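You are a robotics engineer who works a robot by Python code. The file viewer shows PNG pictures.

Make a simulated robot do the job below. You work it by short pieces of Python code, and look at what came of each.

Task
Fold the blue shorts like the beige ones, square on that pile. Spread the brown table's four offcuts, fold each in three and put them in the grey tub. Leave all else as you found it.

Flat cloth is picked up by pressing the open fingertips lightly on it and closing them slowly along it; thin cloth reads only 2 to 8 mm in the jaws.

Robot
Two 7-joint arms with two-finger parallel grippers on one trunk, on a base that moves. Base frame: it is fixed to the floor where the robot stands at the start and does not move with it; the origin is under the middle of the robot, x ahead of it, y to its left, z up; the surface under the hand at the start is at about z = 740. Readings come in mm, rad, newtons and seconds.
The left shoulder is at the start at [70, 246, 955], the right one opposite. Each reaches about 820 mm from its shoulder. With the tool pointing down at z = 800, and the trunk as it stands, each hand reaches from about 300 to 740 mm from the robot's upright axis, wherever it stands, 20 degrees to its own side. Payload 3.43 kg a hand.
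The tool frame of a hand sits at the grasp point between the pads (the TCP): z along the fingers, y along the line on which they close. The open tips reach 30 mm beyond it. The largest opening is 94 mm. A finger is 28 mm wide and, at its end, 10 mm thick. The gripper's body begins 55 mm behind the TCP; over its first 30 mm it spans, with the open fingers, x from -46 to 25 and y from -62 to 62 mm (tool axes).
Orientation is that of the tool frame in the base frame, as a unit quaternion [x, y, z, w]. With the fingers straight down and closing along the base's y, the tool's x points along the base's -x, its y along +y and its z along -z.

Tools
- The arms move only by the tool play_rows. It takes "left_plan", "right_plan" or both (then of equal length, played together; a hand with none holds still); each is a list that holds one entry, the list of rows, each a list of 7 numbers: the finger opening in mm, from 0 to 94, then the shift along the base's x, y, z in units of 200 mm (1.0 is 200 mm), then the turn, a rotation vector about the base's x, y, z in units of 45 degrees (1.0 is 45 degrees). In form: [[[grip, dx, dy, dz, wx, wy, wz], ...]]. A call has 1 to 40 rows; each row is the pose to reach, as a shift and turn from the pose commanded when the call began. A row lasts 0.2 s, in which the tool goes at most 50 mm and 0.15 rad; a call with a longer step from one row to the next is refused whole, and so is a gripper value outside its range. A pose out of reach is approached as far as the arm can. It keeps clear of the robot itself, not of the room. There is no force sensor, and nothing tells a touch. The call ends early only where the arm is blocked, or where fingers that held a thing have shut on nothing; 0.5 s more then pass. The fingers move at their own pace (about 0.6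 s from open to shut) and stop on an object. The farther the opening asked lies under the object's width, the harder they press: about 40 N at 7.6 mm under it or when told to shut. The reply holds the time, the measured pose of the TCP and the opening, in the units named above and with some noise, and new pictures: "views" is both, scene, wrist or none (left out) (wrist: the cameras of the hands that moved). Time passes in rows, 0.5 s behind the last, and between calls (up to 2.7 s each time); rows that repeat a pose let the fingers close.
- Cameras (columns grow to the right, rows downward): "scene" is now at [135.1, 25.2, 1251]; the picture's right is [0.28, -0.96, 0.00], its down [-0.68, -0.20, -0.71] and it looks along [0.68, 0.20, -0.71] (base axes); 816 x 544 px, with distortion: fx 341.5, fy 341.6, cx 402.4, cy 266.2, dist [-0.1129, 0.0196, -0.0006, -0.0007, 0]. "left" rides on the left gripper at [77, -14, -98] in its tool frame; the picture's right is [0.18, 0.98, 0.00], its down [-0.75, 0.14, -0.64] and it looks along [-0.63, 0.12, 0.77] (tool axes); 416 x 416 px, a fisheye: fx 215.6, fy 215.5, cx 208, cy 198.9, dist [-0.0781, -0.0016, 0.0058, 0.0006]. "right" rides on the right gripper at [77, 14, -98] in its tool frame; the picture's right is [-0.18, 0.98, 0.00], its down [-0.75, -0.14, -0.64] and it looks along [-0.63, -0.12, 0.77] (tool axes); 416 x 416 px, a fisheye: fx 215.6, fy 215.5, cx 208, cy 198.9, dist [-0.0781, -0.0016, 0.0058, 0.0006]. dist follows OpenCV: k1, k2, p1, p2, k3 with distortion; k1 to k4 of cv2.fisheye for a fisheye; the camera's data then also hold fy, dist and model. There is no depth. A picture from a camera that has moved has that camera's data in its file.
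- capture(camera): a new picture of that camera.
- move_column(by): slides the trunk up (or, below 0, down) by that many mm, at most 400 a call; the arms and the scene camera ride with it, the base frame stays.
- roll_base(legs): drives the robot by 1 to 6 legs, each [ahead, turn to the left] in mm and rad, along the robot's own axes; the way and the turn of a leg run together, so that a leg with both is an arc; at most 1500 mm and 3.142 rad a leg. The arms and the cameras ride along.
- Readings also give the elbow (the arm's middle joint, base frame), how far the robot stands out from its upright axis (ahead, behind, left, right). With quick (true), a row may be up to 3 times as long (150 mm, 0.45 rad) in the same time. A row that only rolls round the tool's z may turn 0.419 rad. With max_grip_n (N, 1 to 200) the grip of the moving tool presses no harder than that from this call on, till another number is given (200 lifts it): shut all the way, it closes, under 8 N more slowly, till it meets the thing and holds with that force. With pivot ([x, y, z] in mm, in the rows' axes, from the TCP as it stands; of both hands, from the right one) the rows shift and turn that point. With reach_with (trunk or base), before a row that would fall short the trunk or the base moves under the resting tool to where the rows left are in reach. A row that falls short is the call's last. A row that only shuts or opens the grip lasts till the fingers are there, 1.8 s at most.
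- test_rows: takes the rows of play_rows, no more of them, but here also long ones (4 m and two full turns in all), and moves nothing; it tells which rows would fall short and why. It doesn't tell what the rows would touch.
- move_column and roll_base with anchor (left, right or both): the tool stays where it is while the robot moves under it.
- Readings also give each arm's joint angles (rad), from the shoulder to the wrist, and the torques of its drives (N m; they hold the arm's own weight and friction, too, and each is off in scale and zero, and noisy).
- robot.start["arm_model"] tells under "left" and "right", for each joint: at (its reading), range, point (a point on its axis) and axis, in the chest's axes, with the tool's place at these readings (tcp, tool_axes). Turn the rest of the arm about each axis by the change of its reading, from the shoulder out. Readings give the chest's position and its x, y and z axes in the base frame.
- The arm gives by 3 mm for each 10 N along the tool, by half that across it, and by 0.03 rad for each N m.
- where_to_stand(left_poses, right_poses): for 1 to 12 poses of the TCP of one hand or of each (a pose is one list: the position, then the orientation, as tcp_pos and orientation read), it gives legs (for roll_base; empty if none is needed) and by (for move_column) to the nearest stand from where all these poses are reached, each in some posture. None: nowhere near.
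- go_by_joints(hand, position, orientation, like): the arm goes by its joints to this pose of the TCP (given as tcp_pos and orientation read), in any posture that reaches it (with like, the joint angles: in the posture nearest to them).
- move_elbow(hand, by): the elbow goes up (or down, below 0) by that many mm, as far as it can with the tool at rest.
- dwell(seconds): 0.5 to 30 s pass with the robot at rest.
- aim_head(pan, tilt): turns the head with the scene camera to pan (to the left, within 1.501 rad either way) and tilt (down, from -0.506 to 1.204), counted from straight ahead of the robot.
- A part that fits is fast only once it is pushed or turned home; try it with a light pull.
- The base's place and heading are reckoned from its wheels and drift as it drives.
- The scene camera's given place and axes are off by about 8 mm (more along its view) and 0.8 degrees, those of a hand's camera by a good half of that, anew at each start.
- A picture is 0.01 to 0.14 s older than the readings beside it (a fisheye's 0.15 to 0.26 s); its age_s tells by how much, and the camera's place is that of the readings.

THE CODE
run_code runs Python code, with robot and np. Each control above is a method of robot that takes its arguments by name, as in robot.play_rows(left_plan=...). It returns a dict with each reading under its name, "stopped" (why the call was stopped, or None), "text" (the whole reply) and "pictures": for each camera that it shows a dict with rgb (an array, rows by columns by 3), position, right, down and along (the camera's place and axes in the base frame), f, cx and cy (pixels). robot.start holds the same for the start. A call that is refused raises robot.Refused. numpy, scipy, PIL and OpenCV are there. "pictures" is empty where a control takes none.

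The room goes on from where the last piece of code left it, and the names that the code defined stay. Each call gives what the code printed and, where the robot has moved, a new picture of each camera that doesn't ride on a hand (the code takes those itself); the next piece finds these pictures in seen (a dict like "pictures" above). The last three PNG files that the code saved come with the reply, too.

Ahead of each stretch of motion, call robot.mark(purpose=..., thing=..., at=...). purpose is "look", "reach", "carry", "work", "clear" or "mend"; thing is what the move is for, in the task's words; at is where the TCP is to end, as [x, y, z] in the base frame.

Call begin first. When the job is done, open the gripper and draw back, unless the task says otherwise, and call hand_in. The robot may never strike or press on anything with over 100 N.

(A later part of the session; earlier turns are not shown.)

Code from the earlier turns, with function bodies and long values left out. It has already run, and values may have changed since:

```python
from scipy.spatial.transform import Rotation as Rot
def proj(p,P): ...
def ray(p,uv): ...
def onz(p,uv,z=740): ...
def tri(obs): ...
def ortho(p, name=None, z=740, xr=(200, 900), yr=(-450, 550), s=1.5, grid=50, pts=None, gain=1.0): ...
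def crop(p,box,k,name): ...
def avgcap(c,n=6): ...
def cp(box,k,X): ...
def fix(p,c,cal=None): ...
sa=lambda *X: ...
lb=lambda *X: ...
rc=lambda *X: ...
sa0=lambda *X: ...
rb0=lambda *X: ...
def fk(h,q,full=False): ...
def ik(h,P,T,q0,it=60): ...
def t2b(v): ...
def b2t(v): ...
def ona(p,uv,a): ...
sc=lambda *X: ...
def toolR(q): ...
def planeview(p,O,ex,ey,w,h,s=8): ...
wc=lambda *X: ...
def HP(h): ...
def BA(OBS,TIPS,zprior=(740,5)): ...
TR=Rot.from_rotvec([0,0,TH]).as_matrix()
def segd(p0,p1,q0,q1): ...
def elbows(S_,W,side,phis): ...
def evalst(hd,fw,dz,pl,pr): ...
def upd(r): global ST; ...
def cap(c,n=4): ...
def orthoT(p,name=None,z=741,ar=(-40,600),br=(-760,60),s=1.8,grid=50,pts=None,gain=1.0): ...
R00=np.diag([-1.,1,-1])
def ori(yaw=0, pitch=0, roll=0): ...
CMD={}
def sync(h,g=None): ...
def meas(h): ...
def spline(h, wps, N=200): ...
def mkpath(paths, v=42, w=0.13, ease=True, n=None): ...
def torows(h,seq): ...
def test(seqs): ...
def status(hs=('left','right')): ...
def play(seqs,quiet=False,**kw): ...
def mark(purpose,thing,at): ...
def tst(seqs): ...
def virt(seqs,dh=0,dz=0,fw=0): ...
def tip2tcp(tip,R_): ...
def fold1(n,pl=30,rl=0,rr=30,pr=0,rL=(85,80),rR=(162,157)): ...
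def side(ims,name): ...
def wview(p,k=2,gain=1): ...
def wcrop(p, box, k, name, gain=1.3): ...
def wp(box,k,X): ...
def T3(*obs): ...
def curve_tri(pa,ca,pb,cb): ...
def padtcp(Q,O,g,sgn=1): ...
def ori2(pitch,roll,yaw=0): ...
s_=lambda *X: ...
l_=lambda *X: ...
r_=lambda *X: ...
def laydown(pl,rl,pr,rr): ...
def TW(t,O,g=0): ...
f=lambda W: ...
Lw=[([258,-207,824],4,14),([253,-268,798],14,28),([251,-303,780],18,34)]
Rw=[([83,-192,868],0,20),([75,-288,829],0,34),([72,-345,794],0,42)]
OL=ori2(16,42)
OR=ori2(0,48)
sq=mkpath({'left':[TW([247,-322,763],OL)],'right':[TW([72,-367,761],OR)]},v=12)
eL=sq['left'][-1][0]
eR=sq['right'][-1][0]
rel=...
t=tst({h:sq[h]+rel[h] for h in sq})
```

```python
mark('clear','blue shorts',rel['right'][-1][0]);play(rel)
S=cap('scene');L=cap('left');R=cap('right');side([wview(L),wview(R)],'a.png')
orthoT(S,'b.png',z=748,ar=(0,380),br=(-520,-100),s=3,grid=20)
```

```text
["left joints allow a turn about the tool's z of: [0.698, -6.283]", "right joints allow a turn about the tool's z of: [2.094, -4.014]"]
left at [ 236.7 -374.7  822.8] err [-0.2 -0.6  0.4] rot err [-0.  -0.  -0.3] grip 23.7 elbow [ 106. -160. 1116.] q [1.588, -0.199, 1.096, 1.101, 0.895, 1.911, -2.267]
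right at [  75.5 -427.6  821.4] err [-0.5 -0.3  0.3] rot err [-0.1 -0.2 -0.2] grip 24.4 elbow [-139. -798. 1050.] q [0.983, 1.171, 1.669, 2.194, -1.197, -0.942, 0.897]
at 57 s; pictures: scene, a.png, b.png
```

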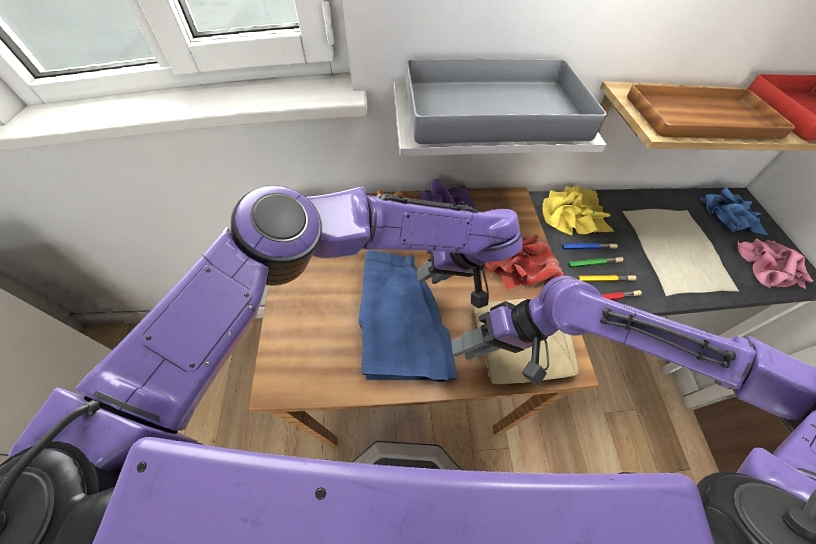

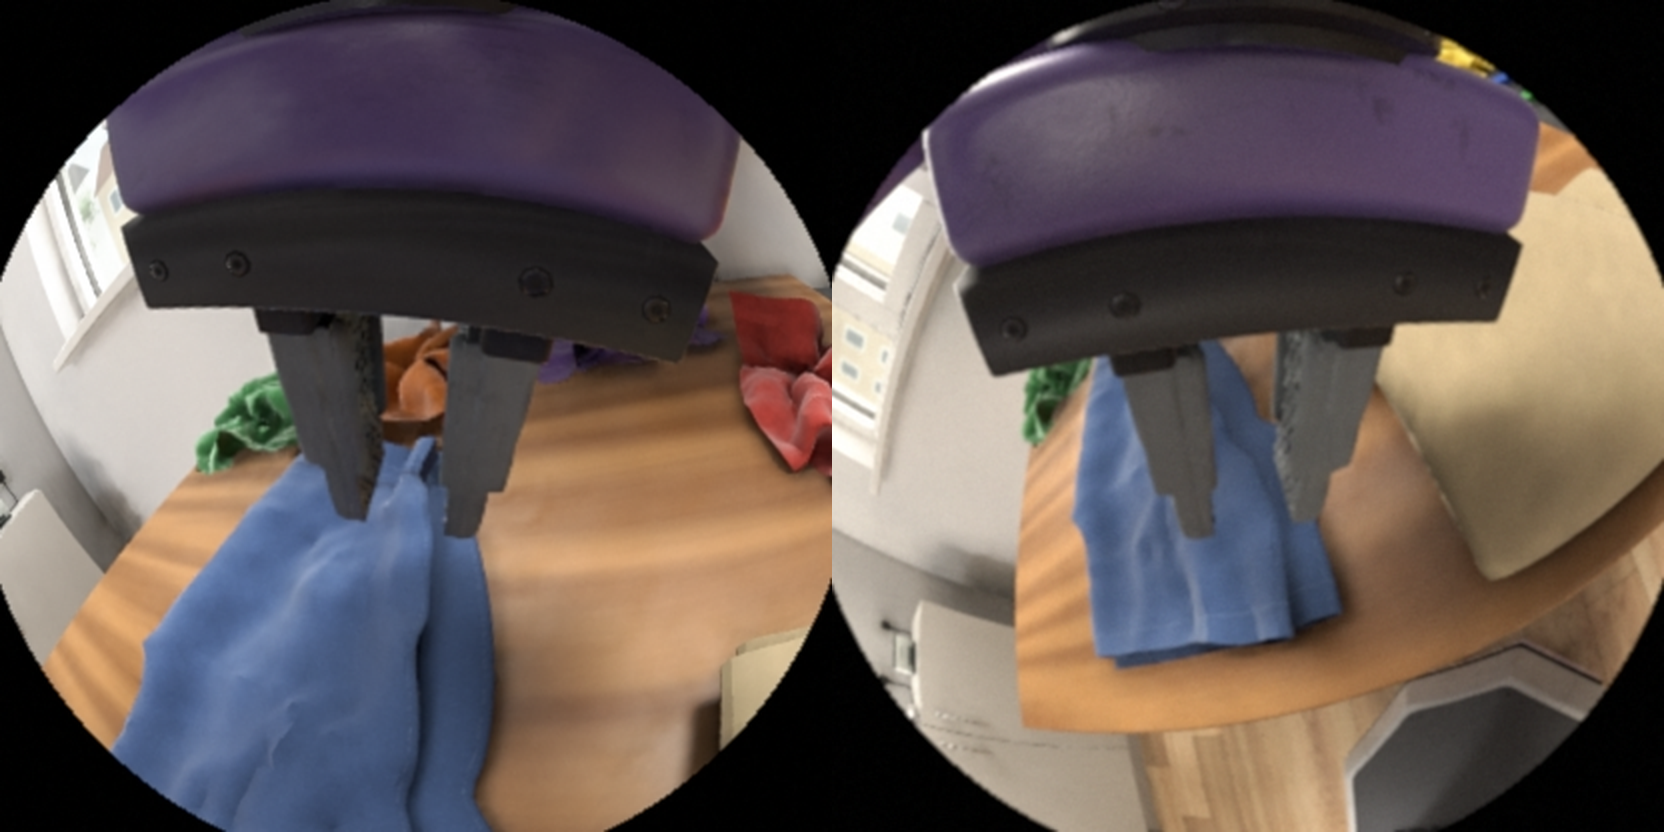

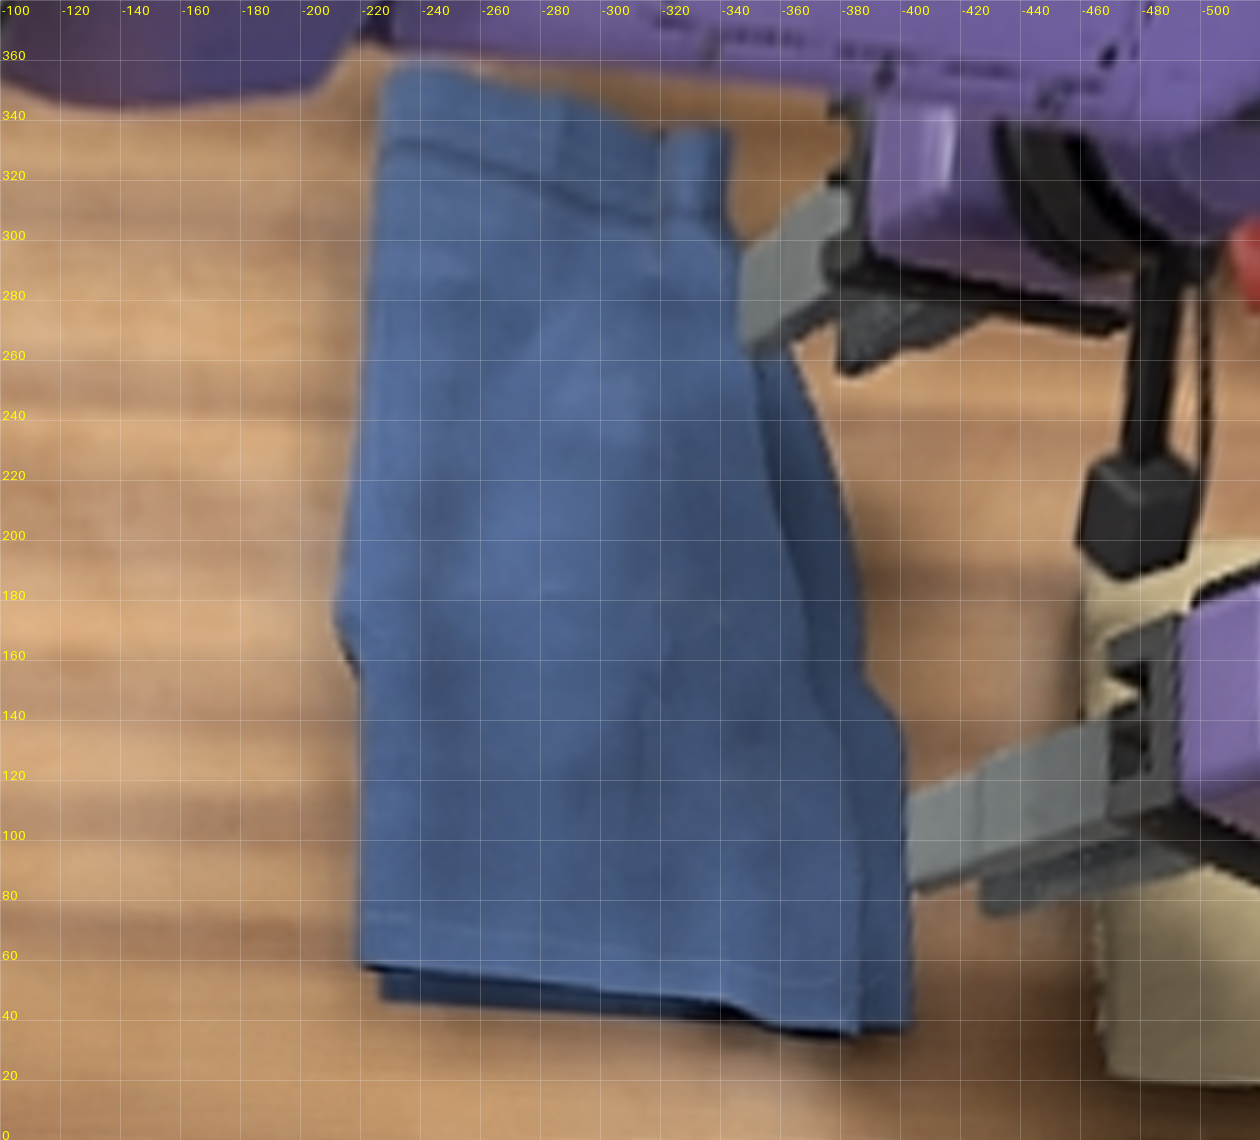

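```python
def oriw(yaw,pitch=0,roll=0):
    # yaw about the vertical first, then leans about the table's axes (pitch>0: fingers point away; roll>0: fingers point left)
    return Rot.from_euler('YX',[-pitch,roll],degrees=True).as_matrix()@Rot.from_euler('z',yaw,degrees=True).as_matrix()@R00
def Rz(d): return Rot.from_euler('z',d,degrees=True).as_matrix()
LN=11
OLp=Rz(-4.5)@oriw(270,0,-LN);ORp=Rz(-4.5)@oriw(90,0,LN)
gL=np.array([168,-240,745.]);gR=np.array([159,-352,745.]);G=58
up=np.array([0,0,1.])
app=mkpath({'left':[TW([225,-300,815],oriw(70,8,12),40),TW([195,-235,815],oriw(170,0,-4),G),TW(gL+up*38,OLp,G)],
            'right':[TW([80,-425,805],oriw(25,0,38),40),TW([120,-400,805],oriw(60,0,24),G),TW(gR+up*38,ORp,G)]},w=.145)
print(len(app['left']),tst(app))
def pair(c,yaw,pitch,g=0,half=56.2,ln=LN):
    c=np.array(c,float);e=Rz(yaw)@[0,half,0]
    return TW(c+e,Rz(yaw)@oriw(270,pitch,-ln),g),TW(c-e,Rz(yaw)@oriw(90,pitch,ln),g)
way=[([163.5,-296,745],-4.5,0),([165,-300,860],-4.5,0),([180,-400,935],-1,5),([205,-544,935],1.5,12),([130,-546,855],1.5,28),([42,-548,778],1.5,45)]
for dz in(0,60,100):
    sq={'left':app['left'][8::8]+[pair(*w)[0] for w in way],'right':app['right'][8::8]+[pair(*w)[1] for w in way]}
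    print(dz,tst(virt(sq,0,dz)))
```

```text
33 left hand would fall short: row 23, 24, 25, 26, 27, 28, 29, 30, 31, 32, 33 (row 23: joint 7 at its end (1 is at the shoulder); short by 2.0 mm and 1.361 rad; another posture of the arm reaches the last pose; with reach_with the robot looks for a place from which the rows are in reach)
0 left hand would fall short: row 3, 4, 5, 6, 7, 8, 9, 10 (row 3: joint 7 at its end (1 is at the shoulder); short by 6.0 mm and 1.239 rad; another posture of the arm reaches the last pose; with reach_with the robot looks for a place from which the rows are in reach)
60 left hand would fall short: row 3, 4, 10 (row 3: joint 7 at its end (1 is at the shoulder); short by 5.0 mm and 1.012 rad; another posture of the arm reaches the last pose; with reach_with the robot looks for a place from which the rows are in reach)
100 left hand would fall short: row 9 (row 9: the arm would meet the robot's body; short by 10.0 mm and 0.017 rad; another posture of the arm reaches the last pose; with reach_with the robot looks for a place from which the rows are in reach)
at 57 s; pictures: scene
```

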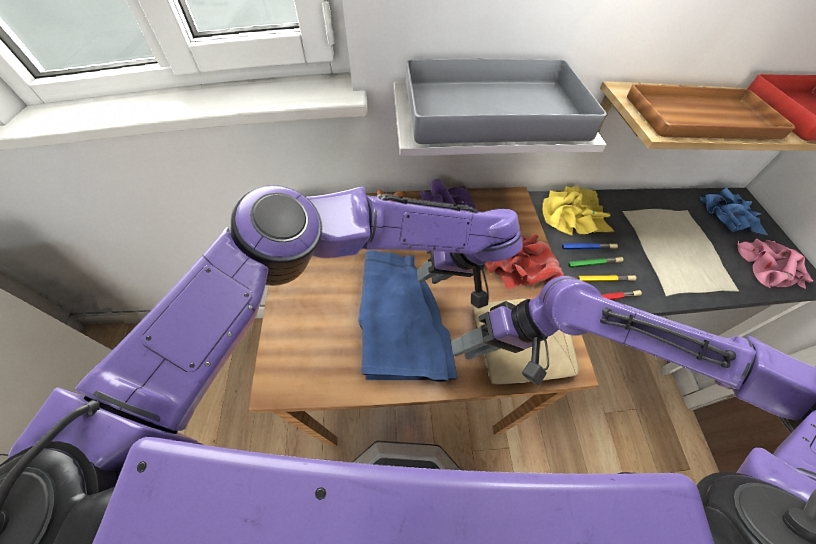

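```python
def torows(h,seq):
    P0,R0_,_=CMD[h]; out=[];prev=np.zeros(3)
    for P,R_,g in seq:
        rv=Rot.from_matrix(R_@R0_.T).as_rotvec(); n=np.linalg.norm(rv)
        if n>1e-6:
            alt=rv*(1-2*np.pi/n)
            if np.linalg.norm(alt-prev)<np.linalg.norm(rv-prev): rv=alt
        prev=rv
        out.append([float(np.clip(g,0,94))]+list(TR@(np.array(P)-P0)/200)+list(TR@rv/(np.pi/4)))
    return out
print(len(app['left']),tst(app))
for dz in(0,60,100):
    sq={'left':app['left'][4::4]+[pair(*w)[0] for w in way],'right':app['right'][4::4]+[pair(*w)[1] for w in way]}
    print(dz,len(sq['left']),tst(virt(sq,0,dz)))
```

```text
33 every row is in reach
0 14 every row is in reach
60 14 every row is in reach
100 14 every row is in reach
at 57 s; pictures: scene
```

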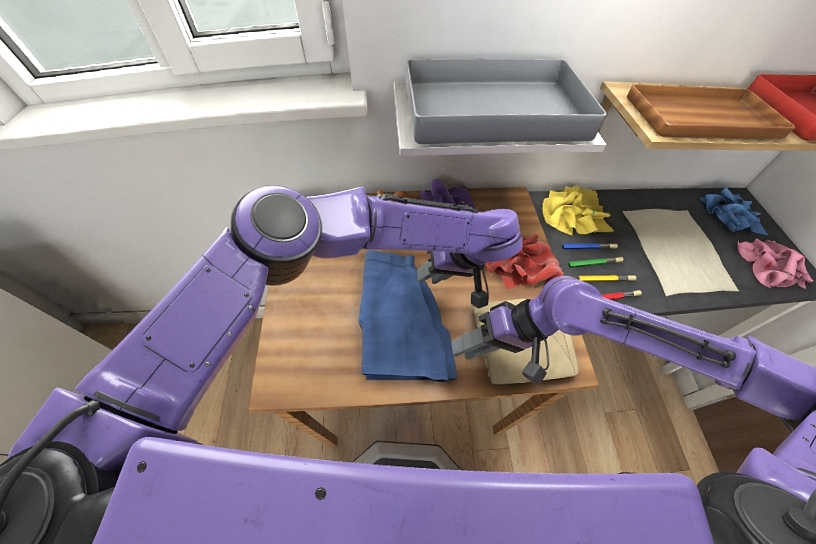

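```python
mark('reach','blue shorts',tip2tcp(gL,OLp))
dn={'left':[TW(gL+up*z,OLp,G) for z in(16,5,0)],'right':[TW(gR+up*z,ORp,G) for z in(16,5,0)]}
play({h:app[h]+dn[h] for h in app})
S=cap('scene');L=cap('left');R=cap('right');side([wview(L),wview(R)],'a.png')
orthoT(S,'b.png',z=748,ar=(0,380),br=(-520,-100),s=3,grid=20)
```

```text
["left joints allow a turn about the tool's z of: [5.585, -1.396]", "right joints allow a turn about the tool's z of: [2.967, -2.967]"]
left at [ 168.2 -234.5  776.8] err [-0.3 -0.2  2.4] rot err [-0.2 -0.4  0. ] grip 56.6 elbow [  6.  92. 927.] q [0.567, 0.642, 2.199, 1.955, 0.314, 1.908, 2.005]
right at [ 158.2 -358.   776.3] err [-0.4 -0.3  1.9] rot err [ 0.1 -0.2 -0.1] grip 56.2 elbow [  -2. -686. 1017.] q [1.145, 0.55, 1.571, 1.808, -1.48, -1.496, 0.086]
at 65 s; pictures: scene, a.png, b.png
```

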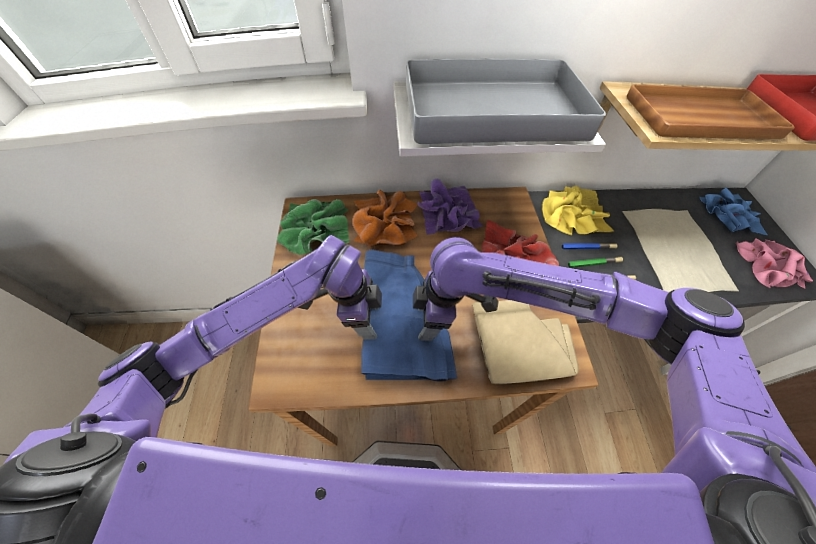

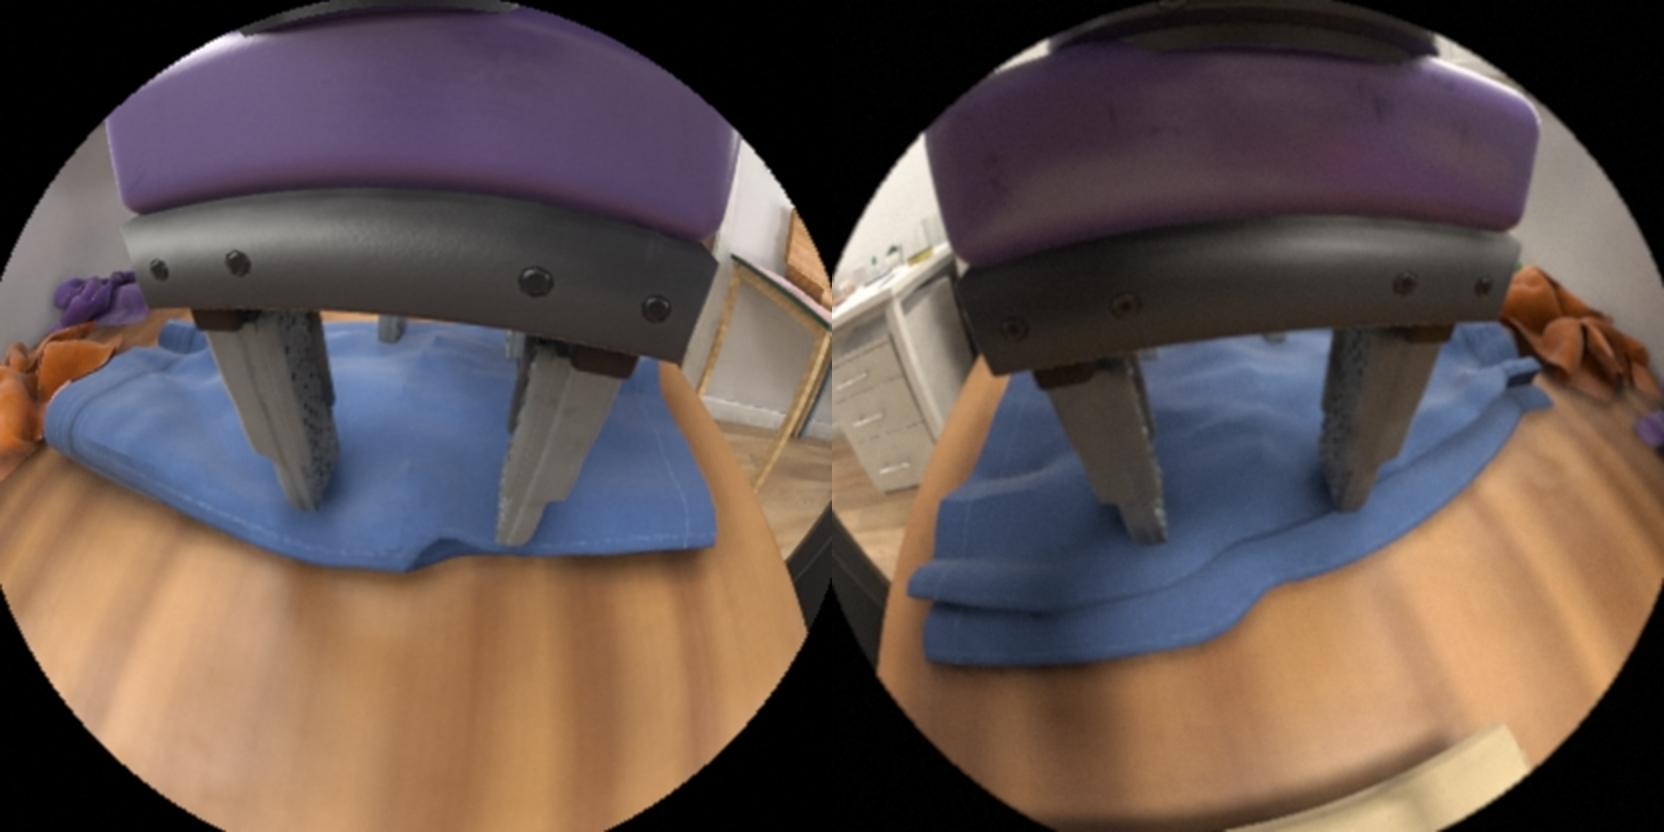

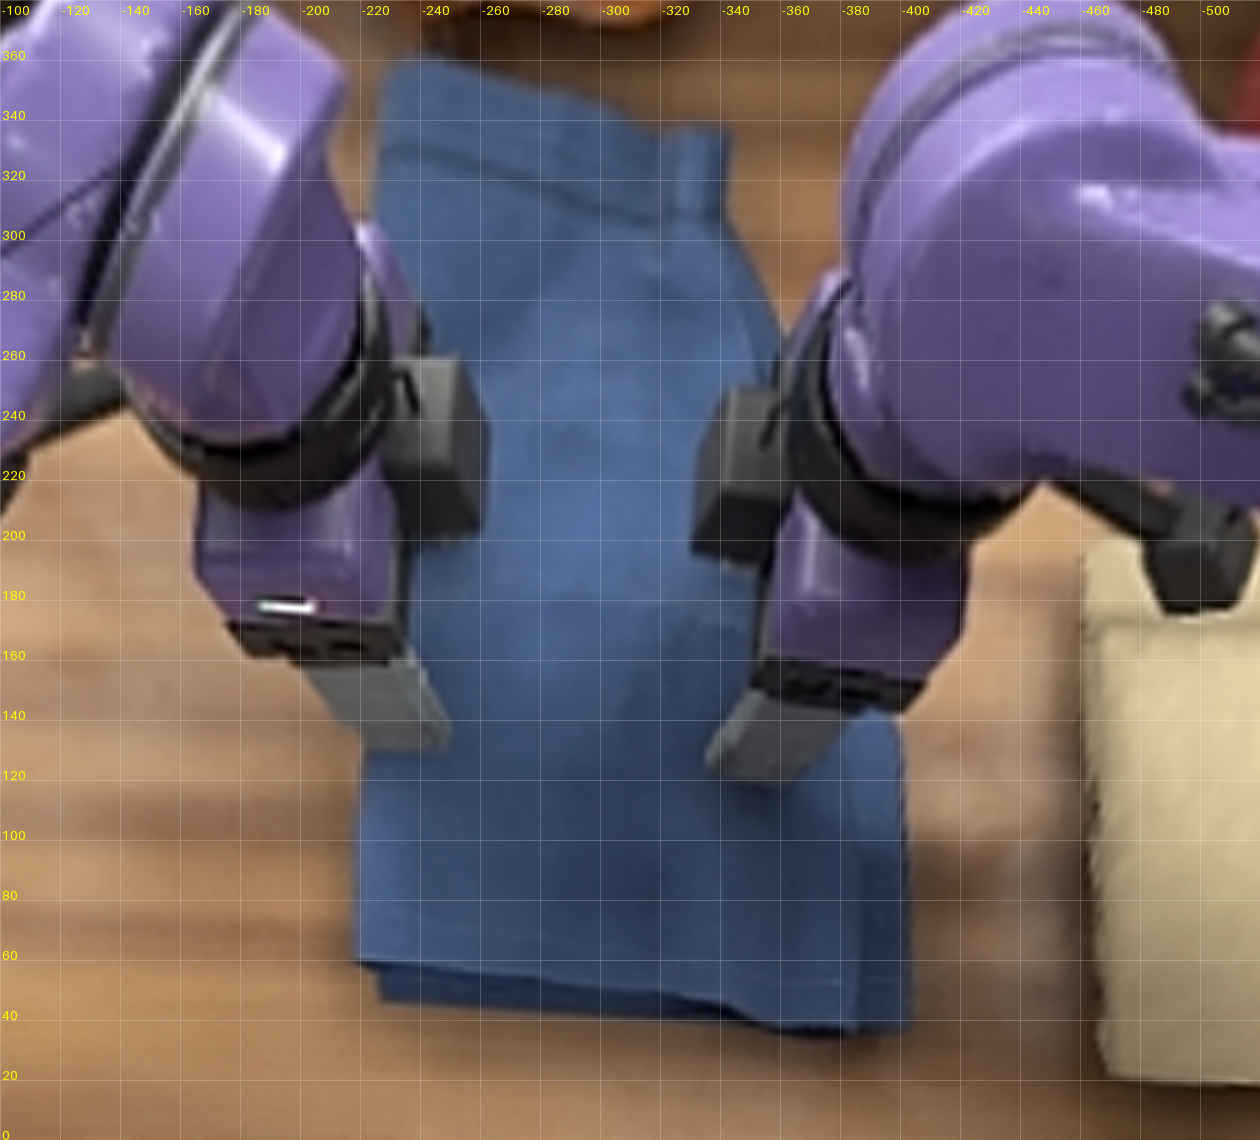

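```python
mark('work','blue shorts',tip2tcp(gL,OLp))
gs=[51,44,37,30,23,16,0,0]
play({'left':[TW(gL+[0,-0.1*i,0],OLp,g) for i,g in enumerate(gs)],'right':[TW(gR+[0,0.1*i,0],ORp,g) for i,g in enumerate(gs)]})
S=cap('scene');L=cap('left');R=cap('right');side([wview(L),wview(R)],'a.png')
orthoT(S,'b.png',z=748,ar=(0,380),br=(-520,-100),s=3,grid=20)
```

```text
["left joints allow a turn about the tool's z of: [5.585, -1.396]", "right joints allow a turn about the tool's z of: [2.967, -2.967]"]
left at [ 168.4 -235.2  776.5] err [-0.1 -0.2  2.1] rot err [-0.  -0.  -0.1] grip 5.9 elbow [  6.  91. 927.] q [0.572, 0.639, 2.197, 1.948, 0.318, 1.911, 2.002]
right at [ 158.3 -356.8  777.1] err [-0.2  0.2  2.7] rot err [ 0.3 -0.3 -0.1] grip 8.9 elbow [  -2. -685. 1017.] q [1.148, 0.548, 1.569, 1.81, -1.48, -1.492, 0.087]
at 72 s; pictures: scene, a.png, b.png
```

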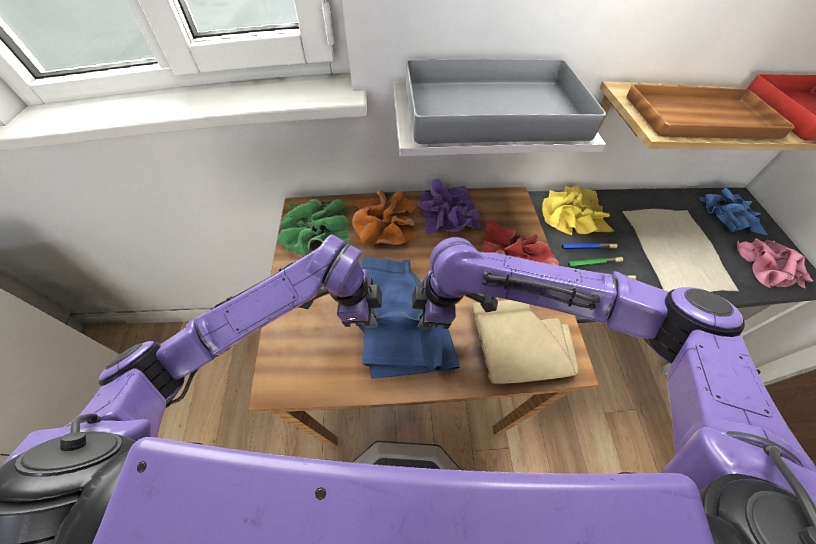

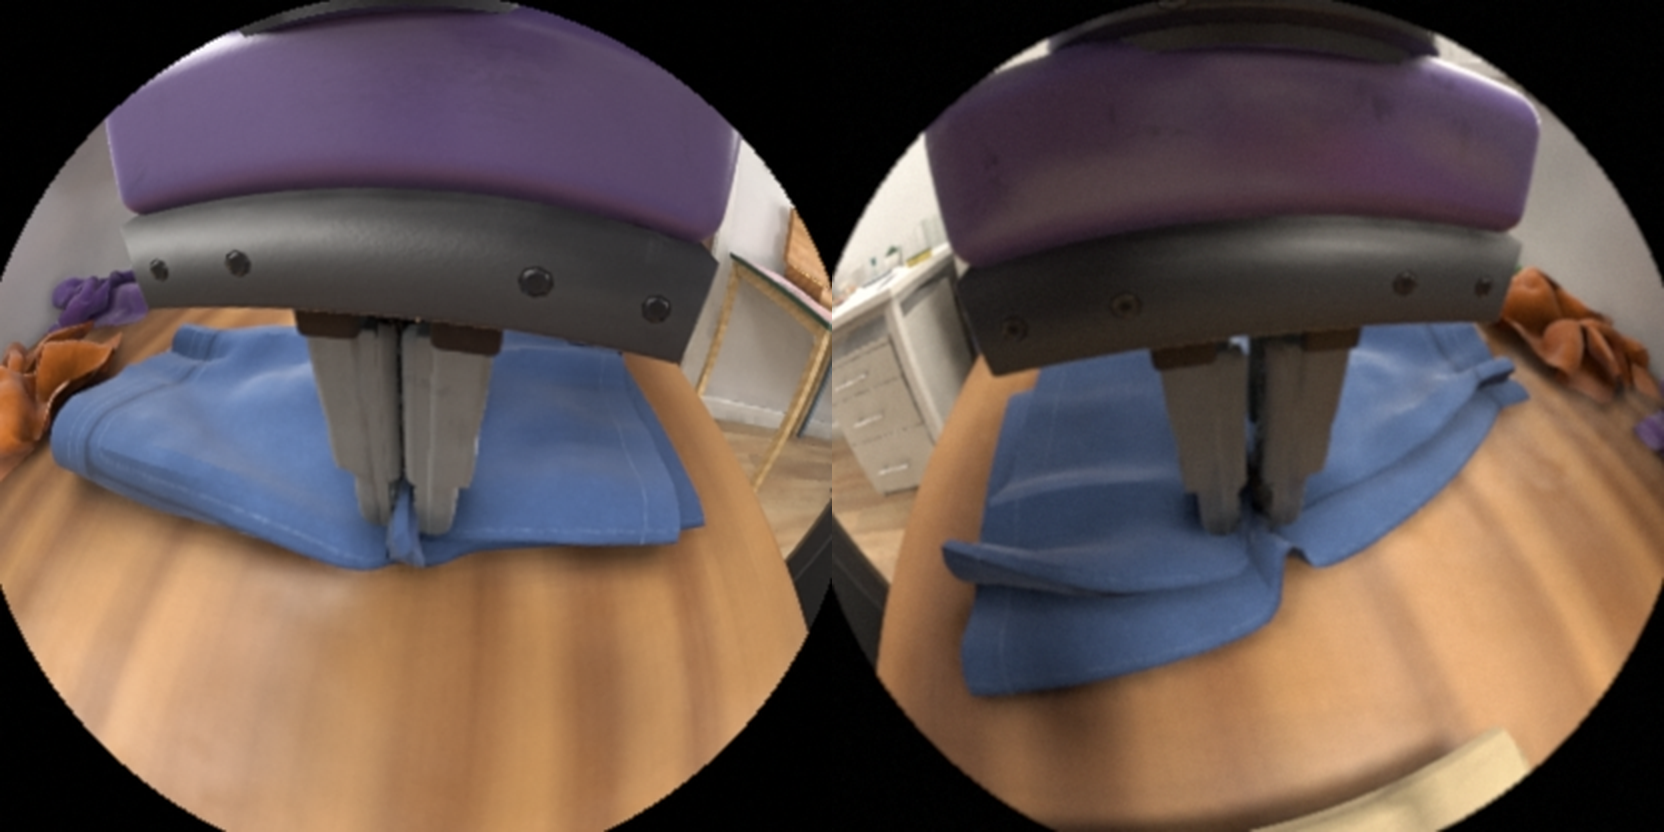

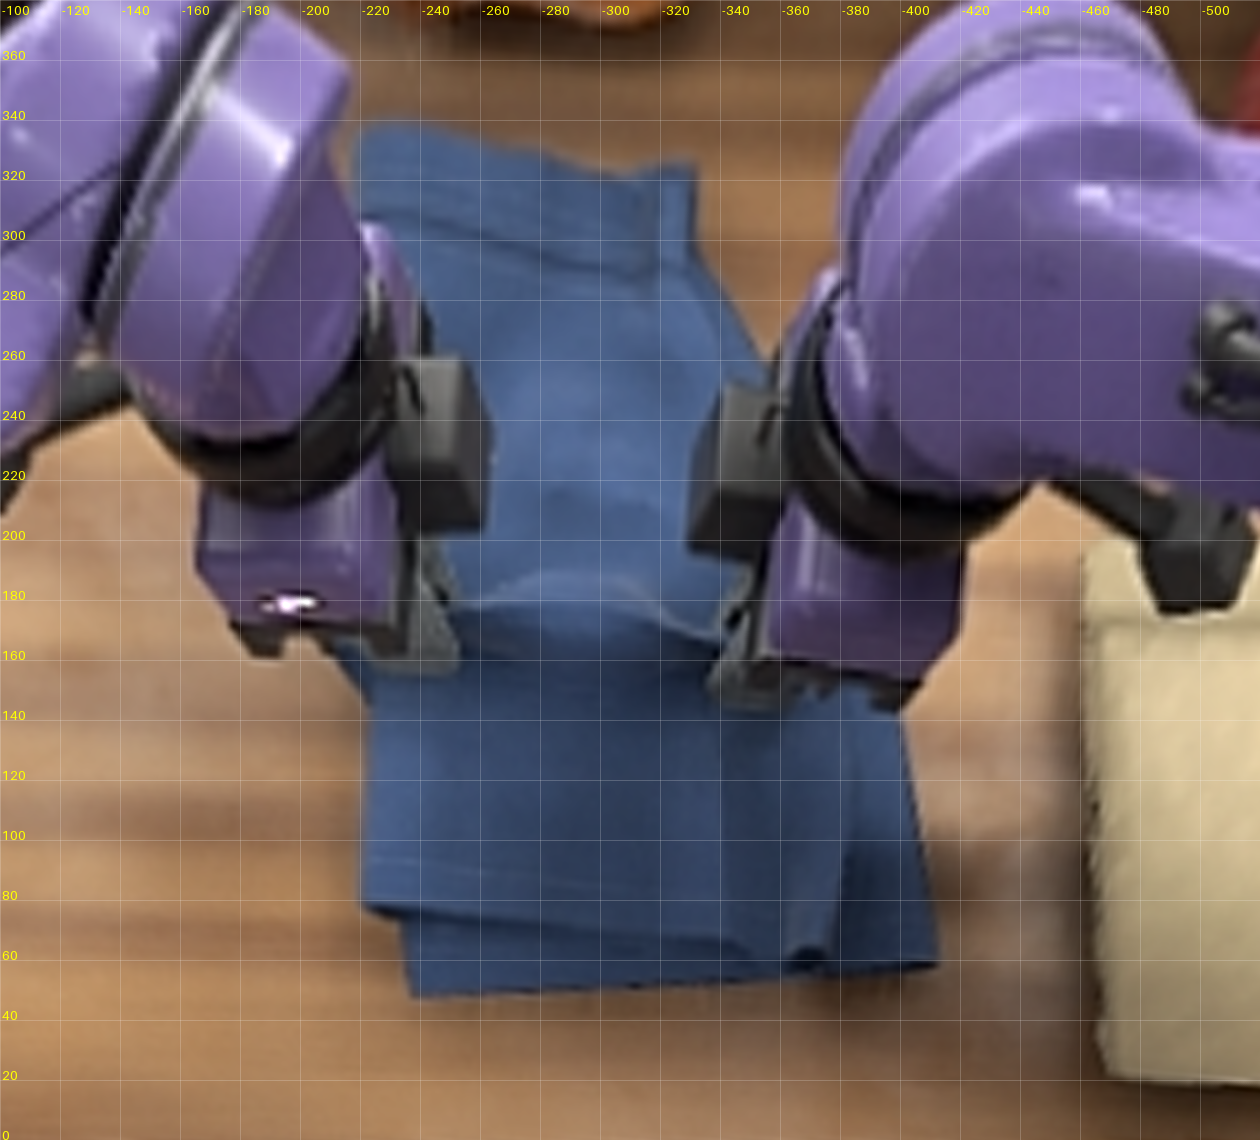

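```python
def pairpath(way,v=36,w=.1,**k):
    return mkpath({'left':[pair(*x,**k)[0] for x in way],'right':[pair(*x,**k)[1] for x in way]},v=v,w=w)
H=55.6
sq=pairpath([([166,-297,800],-4.5,0),([176,-305,880],-4.5,0),([190,-345,930],-3,3)],v=30,half=H)
t=tst(sq);print(t)
mark('carry','blue shorts',sq['left'][-1][0]);play(sq)
S=cap('scene');L=cap('left');R=cap('right');side([wview(L),wview(R)],'a.png')
crop(S,(340,220,520,400),6,'b.png')
```

```text
every row is in reach
["left joints allow a turn about the tool's z of: [5.411, -1.396]", "right joints allow a turn about the tool's z of: [4.363, -3.665]"]
left at [ 191.8 -283.6  960.3] err [0.1 0.1 0.9] rot err [0.1 0.1 0.1] grip 4.1 elbow [  92.   42. 1005.] q [1.04, 0.492, 2.194, 1.948, 0.365, 2.335, 2.005]
right at [ 184.8 -405.8  959.7] err [-0.5  0.3  0.3] rot err [-0.1  0.   0.2] grip 8.1 elbow [  -6. -723. 1109.] q [1.487, 0.696, 1.721, 1.923, -1.002, -1.799, 0.129]
at 76 s; pictures: scene, a.png, b.png
```

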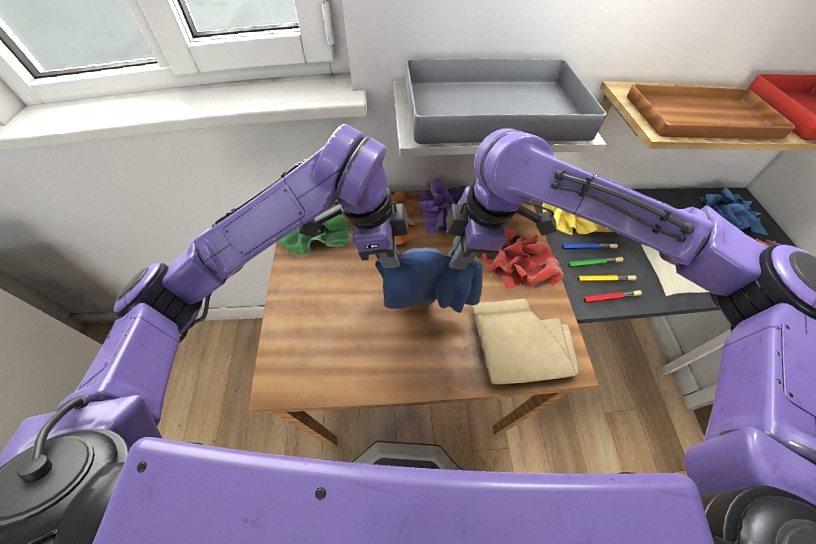

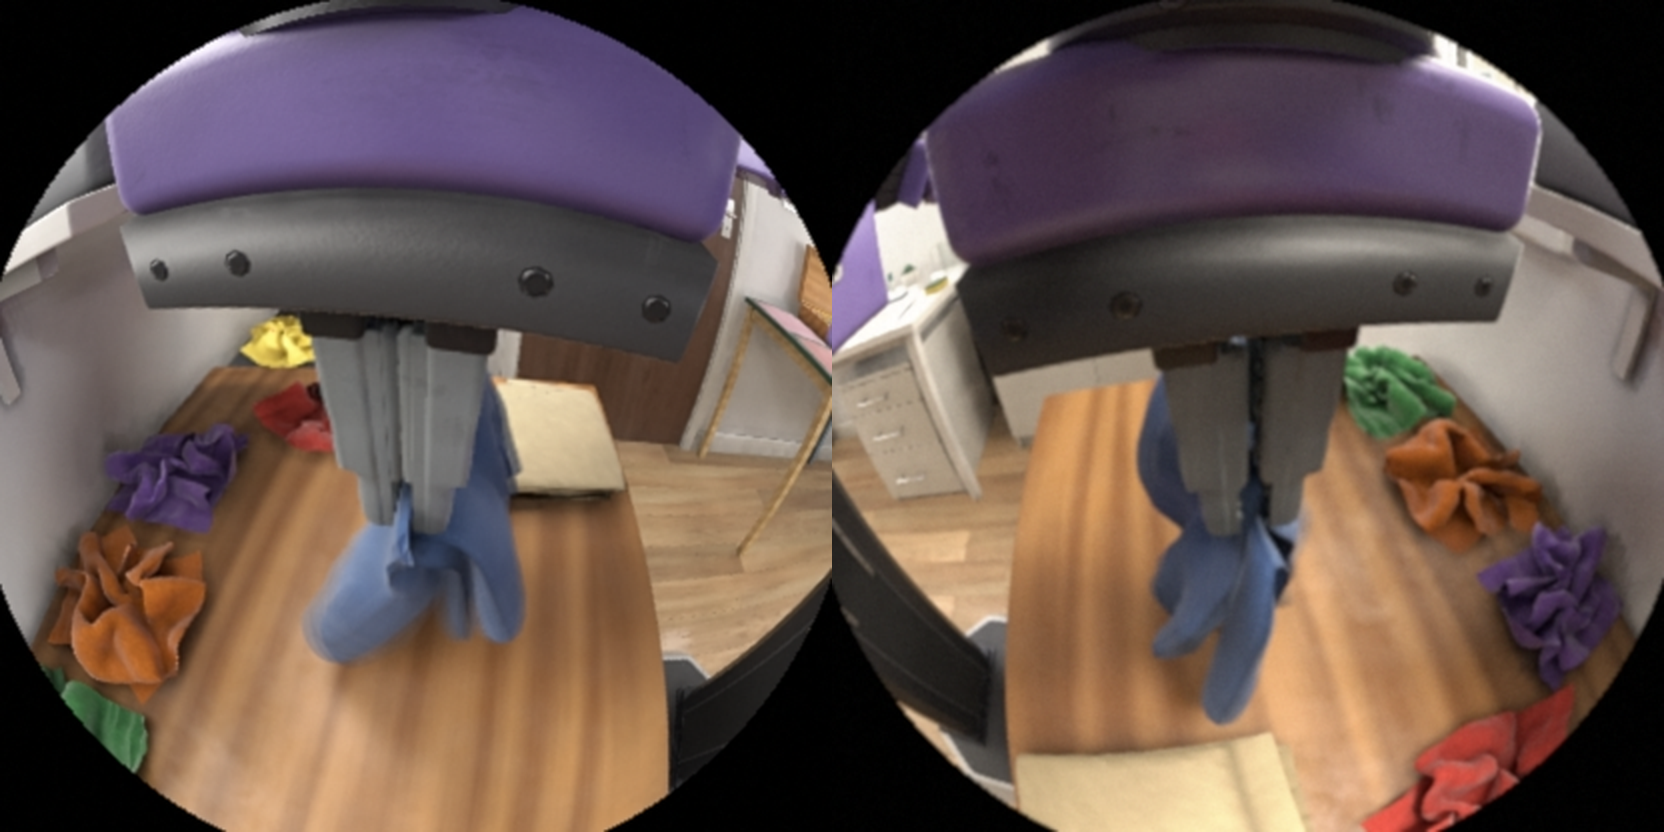

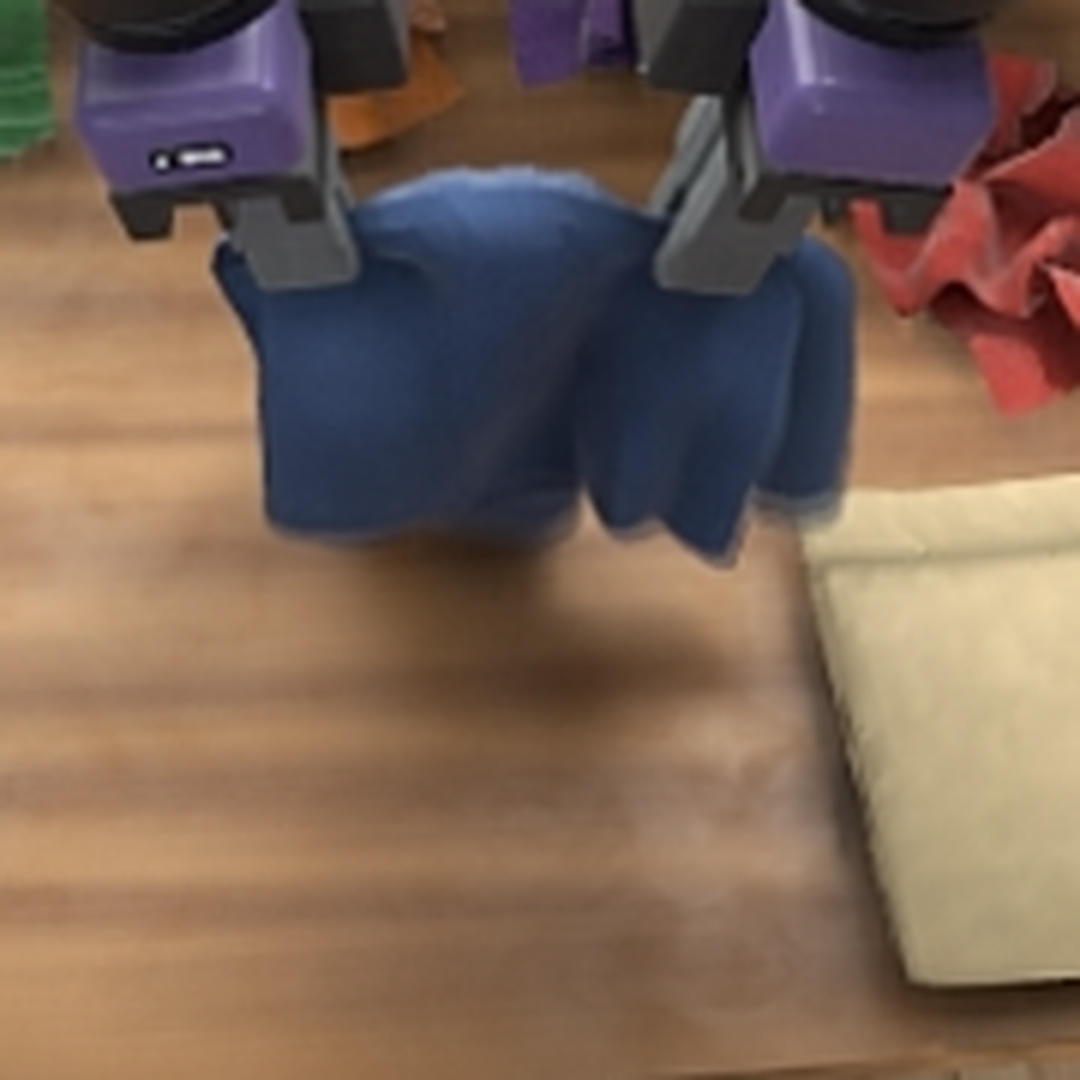

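```python
H=57;LN2=6
way=[([205,-450,938],-0.5,8),([212,-546,932],1.5,12),([190,-547,902],1.5,18),([150,-548,872],1.5,26)]
sq=pairpath(way,v=26,half=H,ln=LN2)
rest=[pair(*w,half=H,ln=LN2) for w in [([95,-549,825],1.5,37),([42,-550,780],1.5,46)]]
t=tst({'left':sq['left']+[x[0] for x in rest],'right':sq['right']+[x[1] for x in rest]});print(len(sq['left']),t)
if t.startswith('every'):
    mark('carry','blue shorts',rest[-1][0][0]);play(sq)
    S=cap('scene',2);L=cap('left',2);R=cap('right',2);side([wview(L),wview(R)],'a.png')
    crop(S,(440,250,620,410),6,'b.png')
```

```text
13 right hand would fall short: row 14, 15 (row 14: joint 4 at its end (1 is at the shoulder); short by 10.0 mm and 0.017 rad; the last pose is in reach with the trunk moved by 50.0 mm; with reach_with the robot looks for a place from which the rows are in reach)
at 78 s; pictures: scene
```

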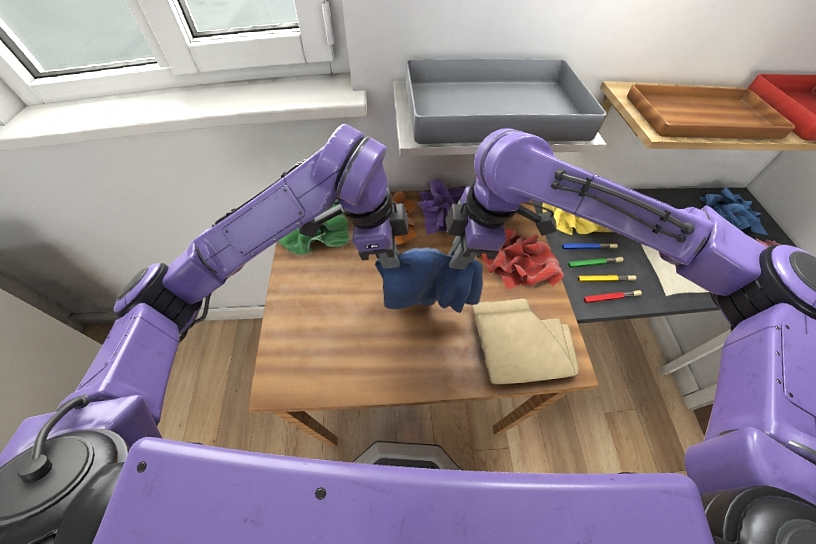

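```python
al={'left':sq['left']+[x[0] for x in rest],'right':sq['right']+[x[1] for x in rest]}
t=tst(virt(al,0,50));print(t)
if t.startswith('every'):
    mark('carry','blue shorts',rest[-1][0][0])
    upd(robot.move_column(by=50,anchor='both')); status(); sync('left');sync('right')
    sq=pairpath(way,v=26,half=H,ln=LN2); play(sq)
    S=cap('scene',2);L=cap('left',2);R=cap('right',2);side([wview(L),wview(R)],'a.png')
    crop(S,(430,250,610,410),6,'b.png')
```

```text
every row is in reach
left at [ 191.8 -284.3  959. ] err [ 0.1 -0.7 -0.4] rot err [0.1 0.1 0.1] grip 4.1 elbow [  74.   46. 1026.] q [0.916, 0.499, 2.178, 1.944, 0.314, 2.227, 2.023]
right at [ 185.4 -406.6  959. ] err [ 0.2 -0.5 -0.4] rot err [-0.2  0.1  0.2] grip 8.1 elbow [ -10. -722. 1129.] q [1.363, 0.696, 1.712, 1.918, -1.148, -1.731, 0.082]
["left joints allow a turn about the tool's z of: [6.283, -0.873]", "right joints allow a turn about the tool's z of: [3.491, -2.443]"]
left at [ 135.1 -487.9  899.8] err [-0.3  0.3  1. ] rot err [ 0.   0.1 -0.1] grip 4.1 elbow [  71. -138. 1027.] q [1.007, -0.126, 1.717, 1.545, -0.182, 2.093, 2.491]
right at [ 138.5 -608.4  899.2] err [-0.   0.1  0.4] rot err [ 0.1 -0.2 -0.1] grip 7.8 elbow [-209. -819. 1152.] q [1.077, 1.478, 1.716, 2.292, -1.794, -1.086, -0.506]
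at 83 s; pictures: scene, a.png, b.png
```

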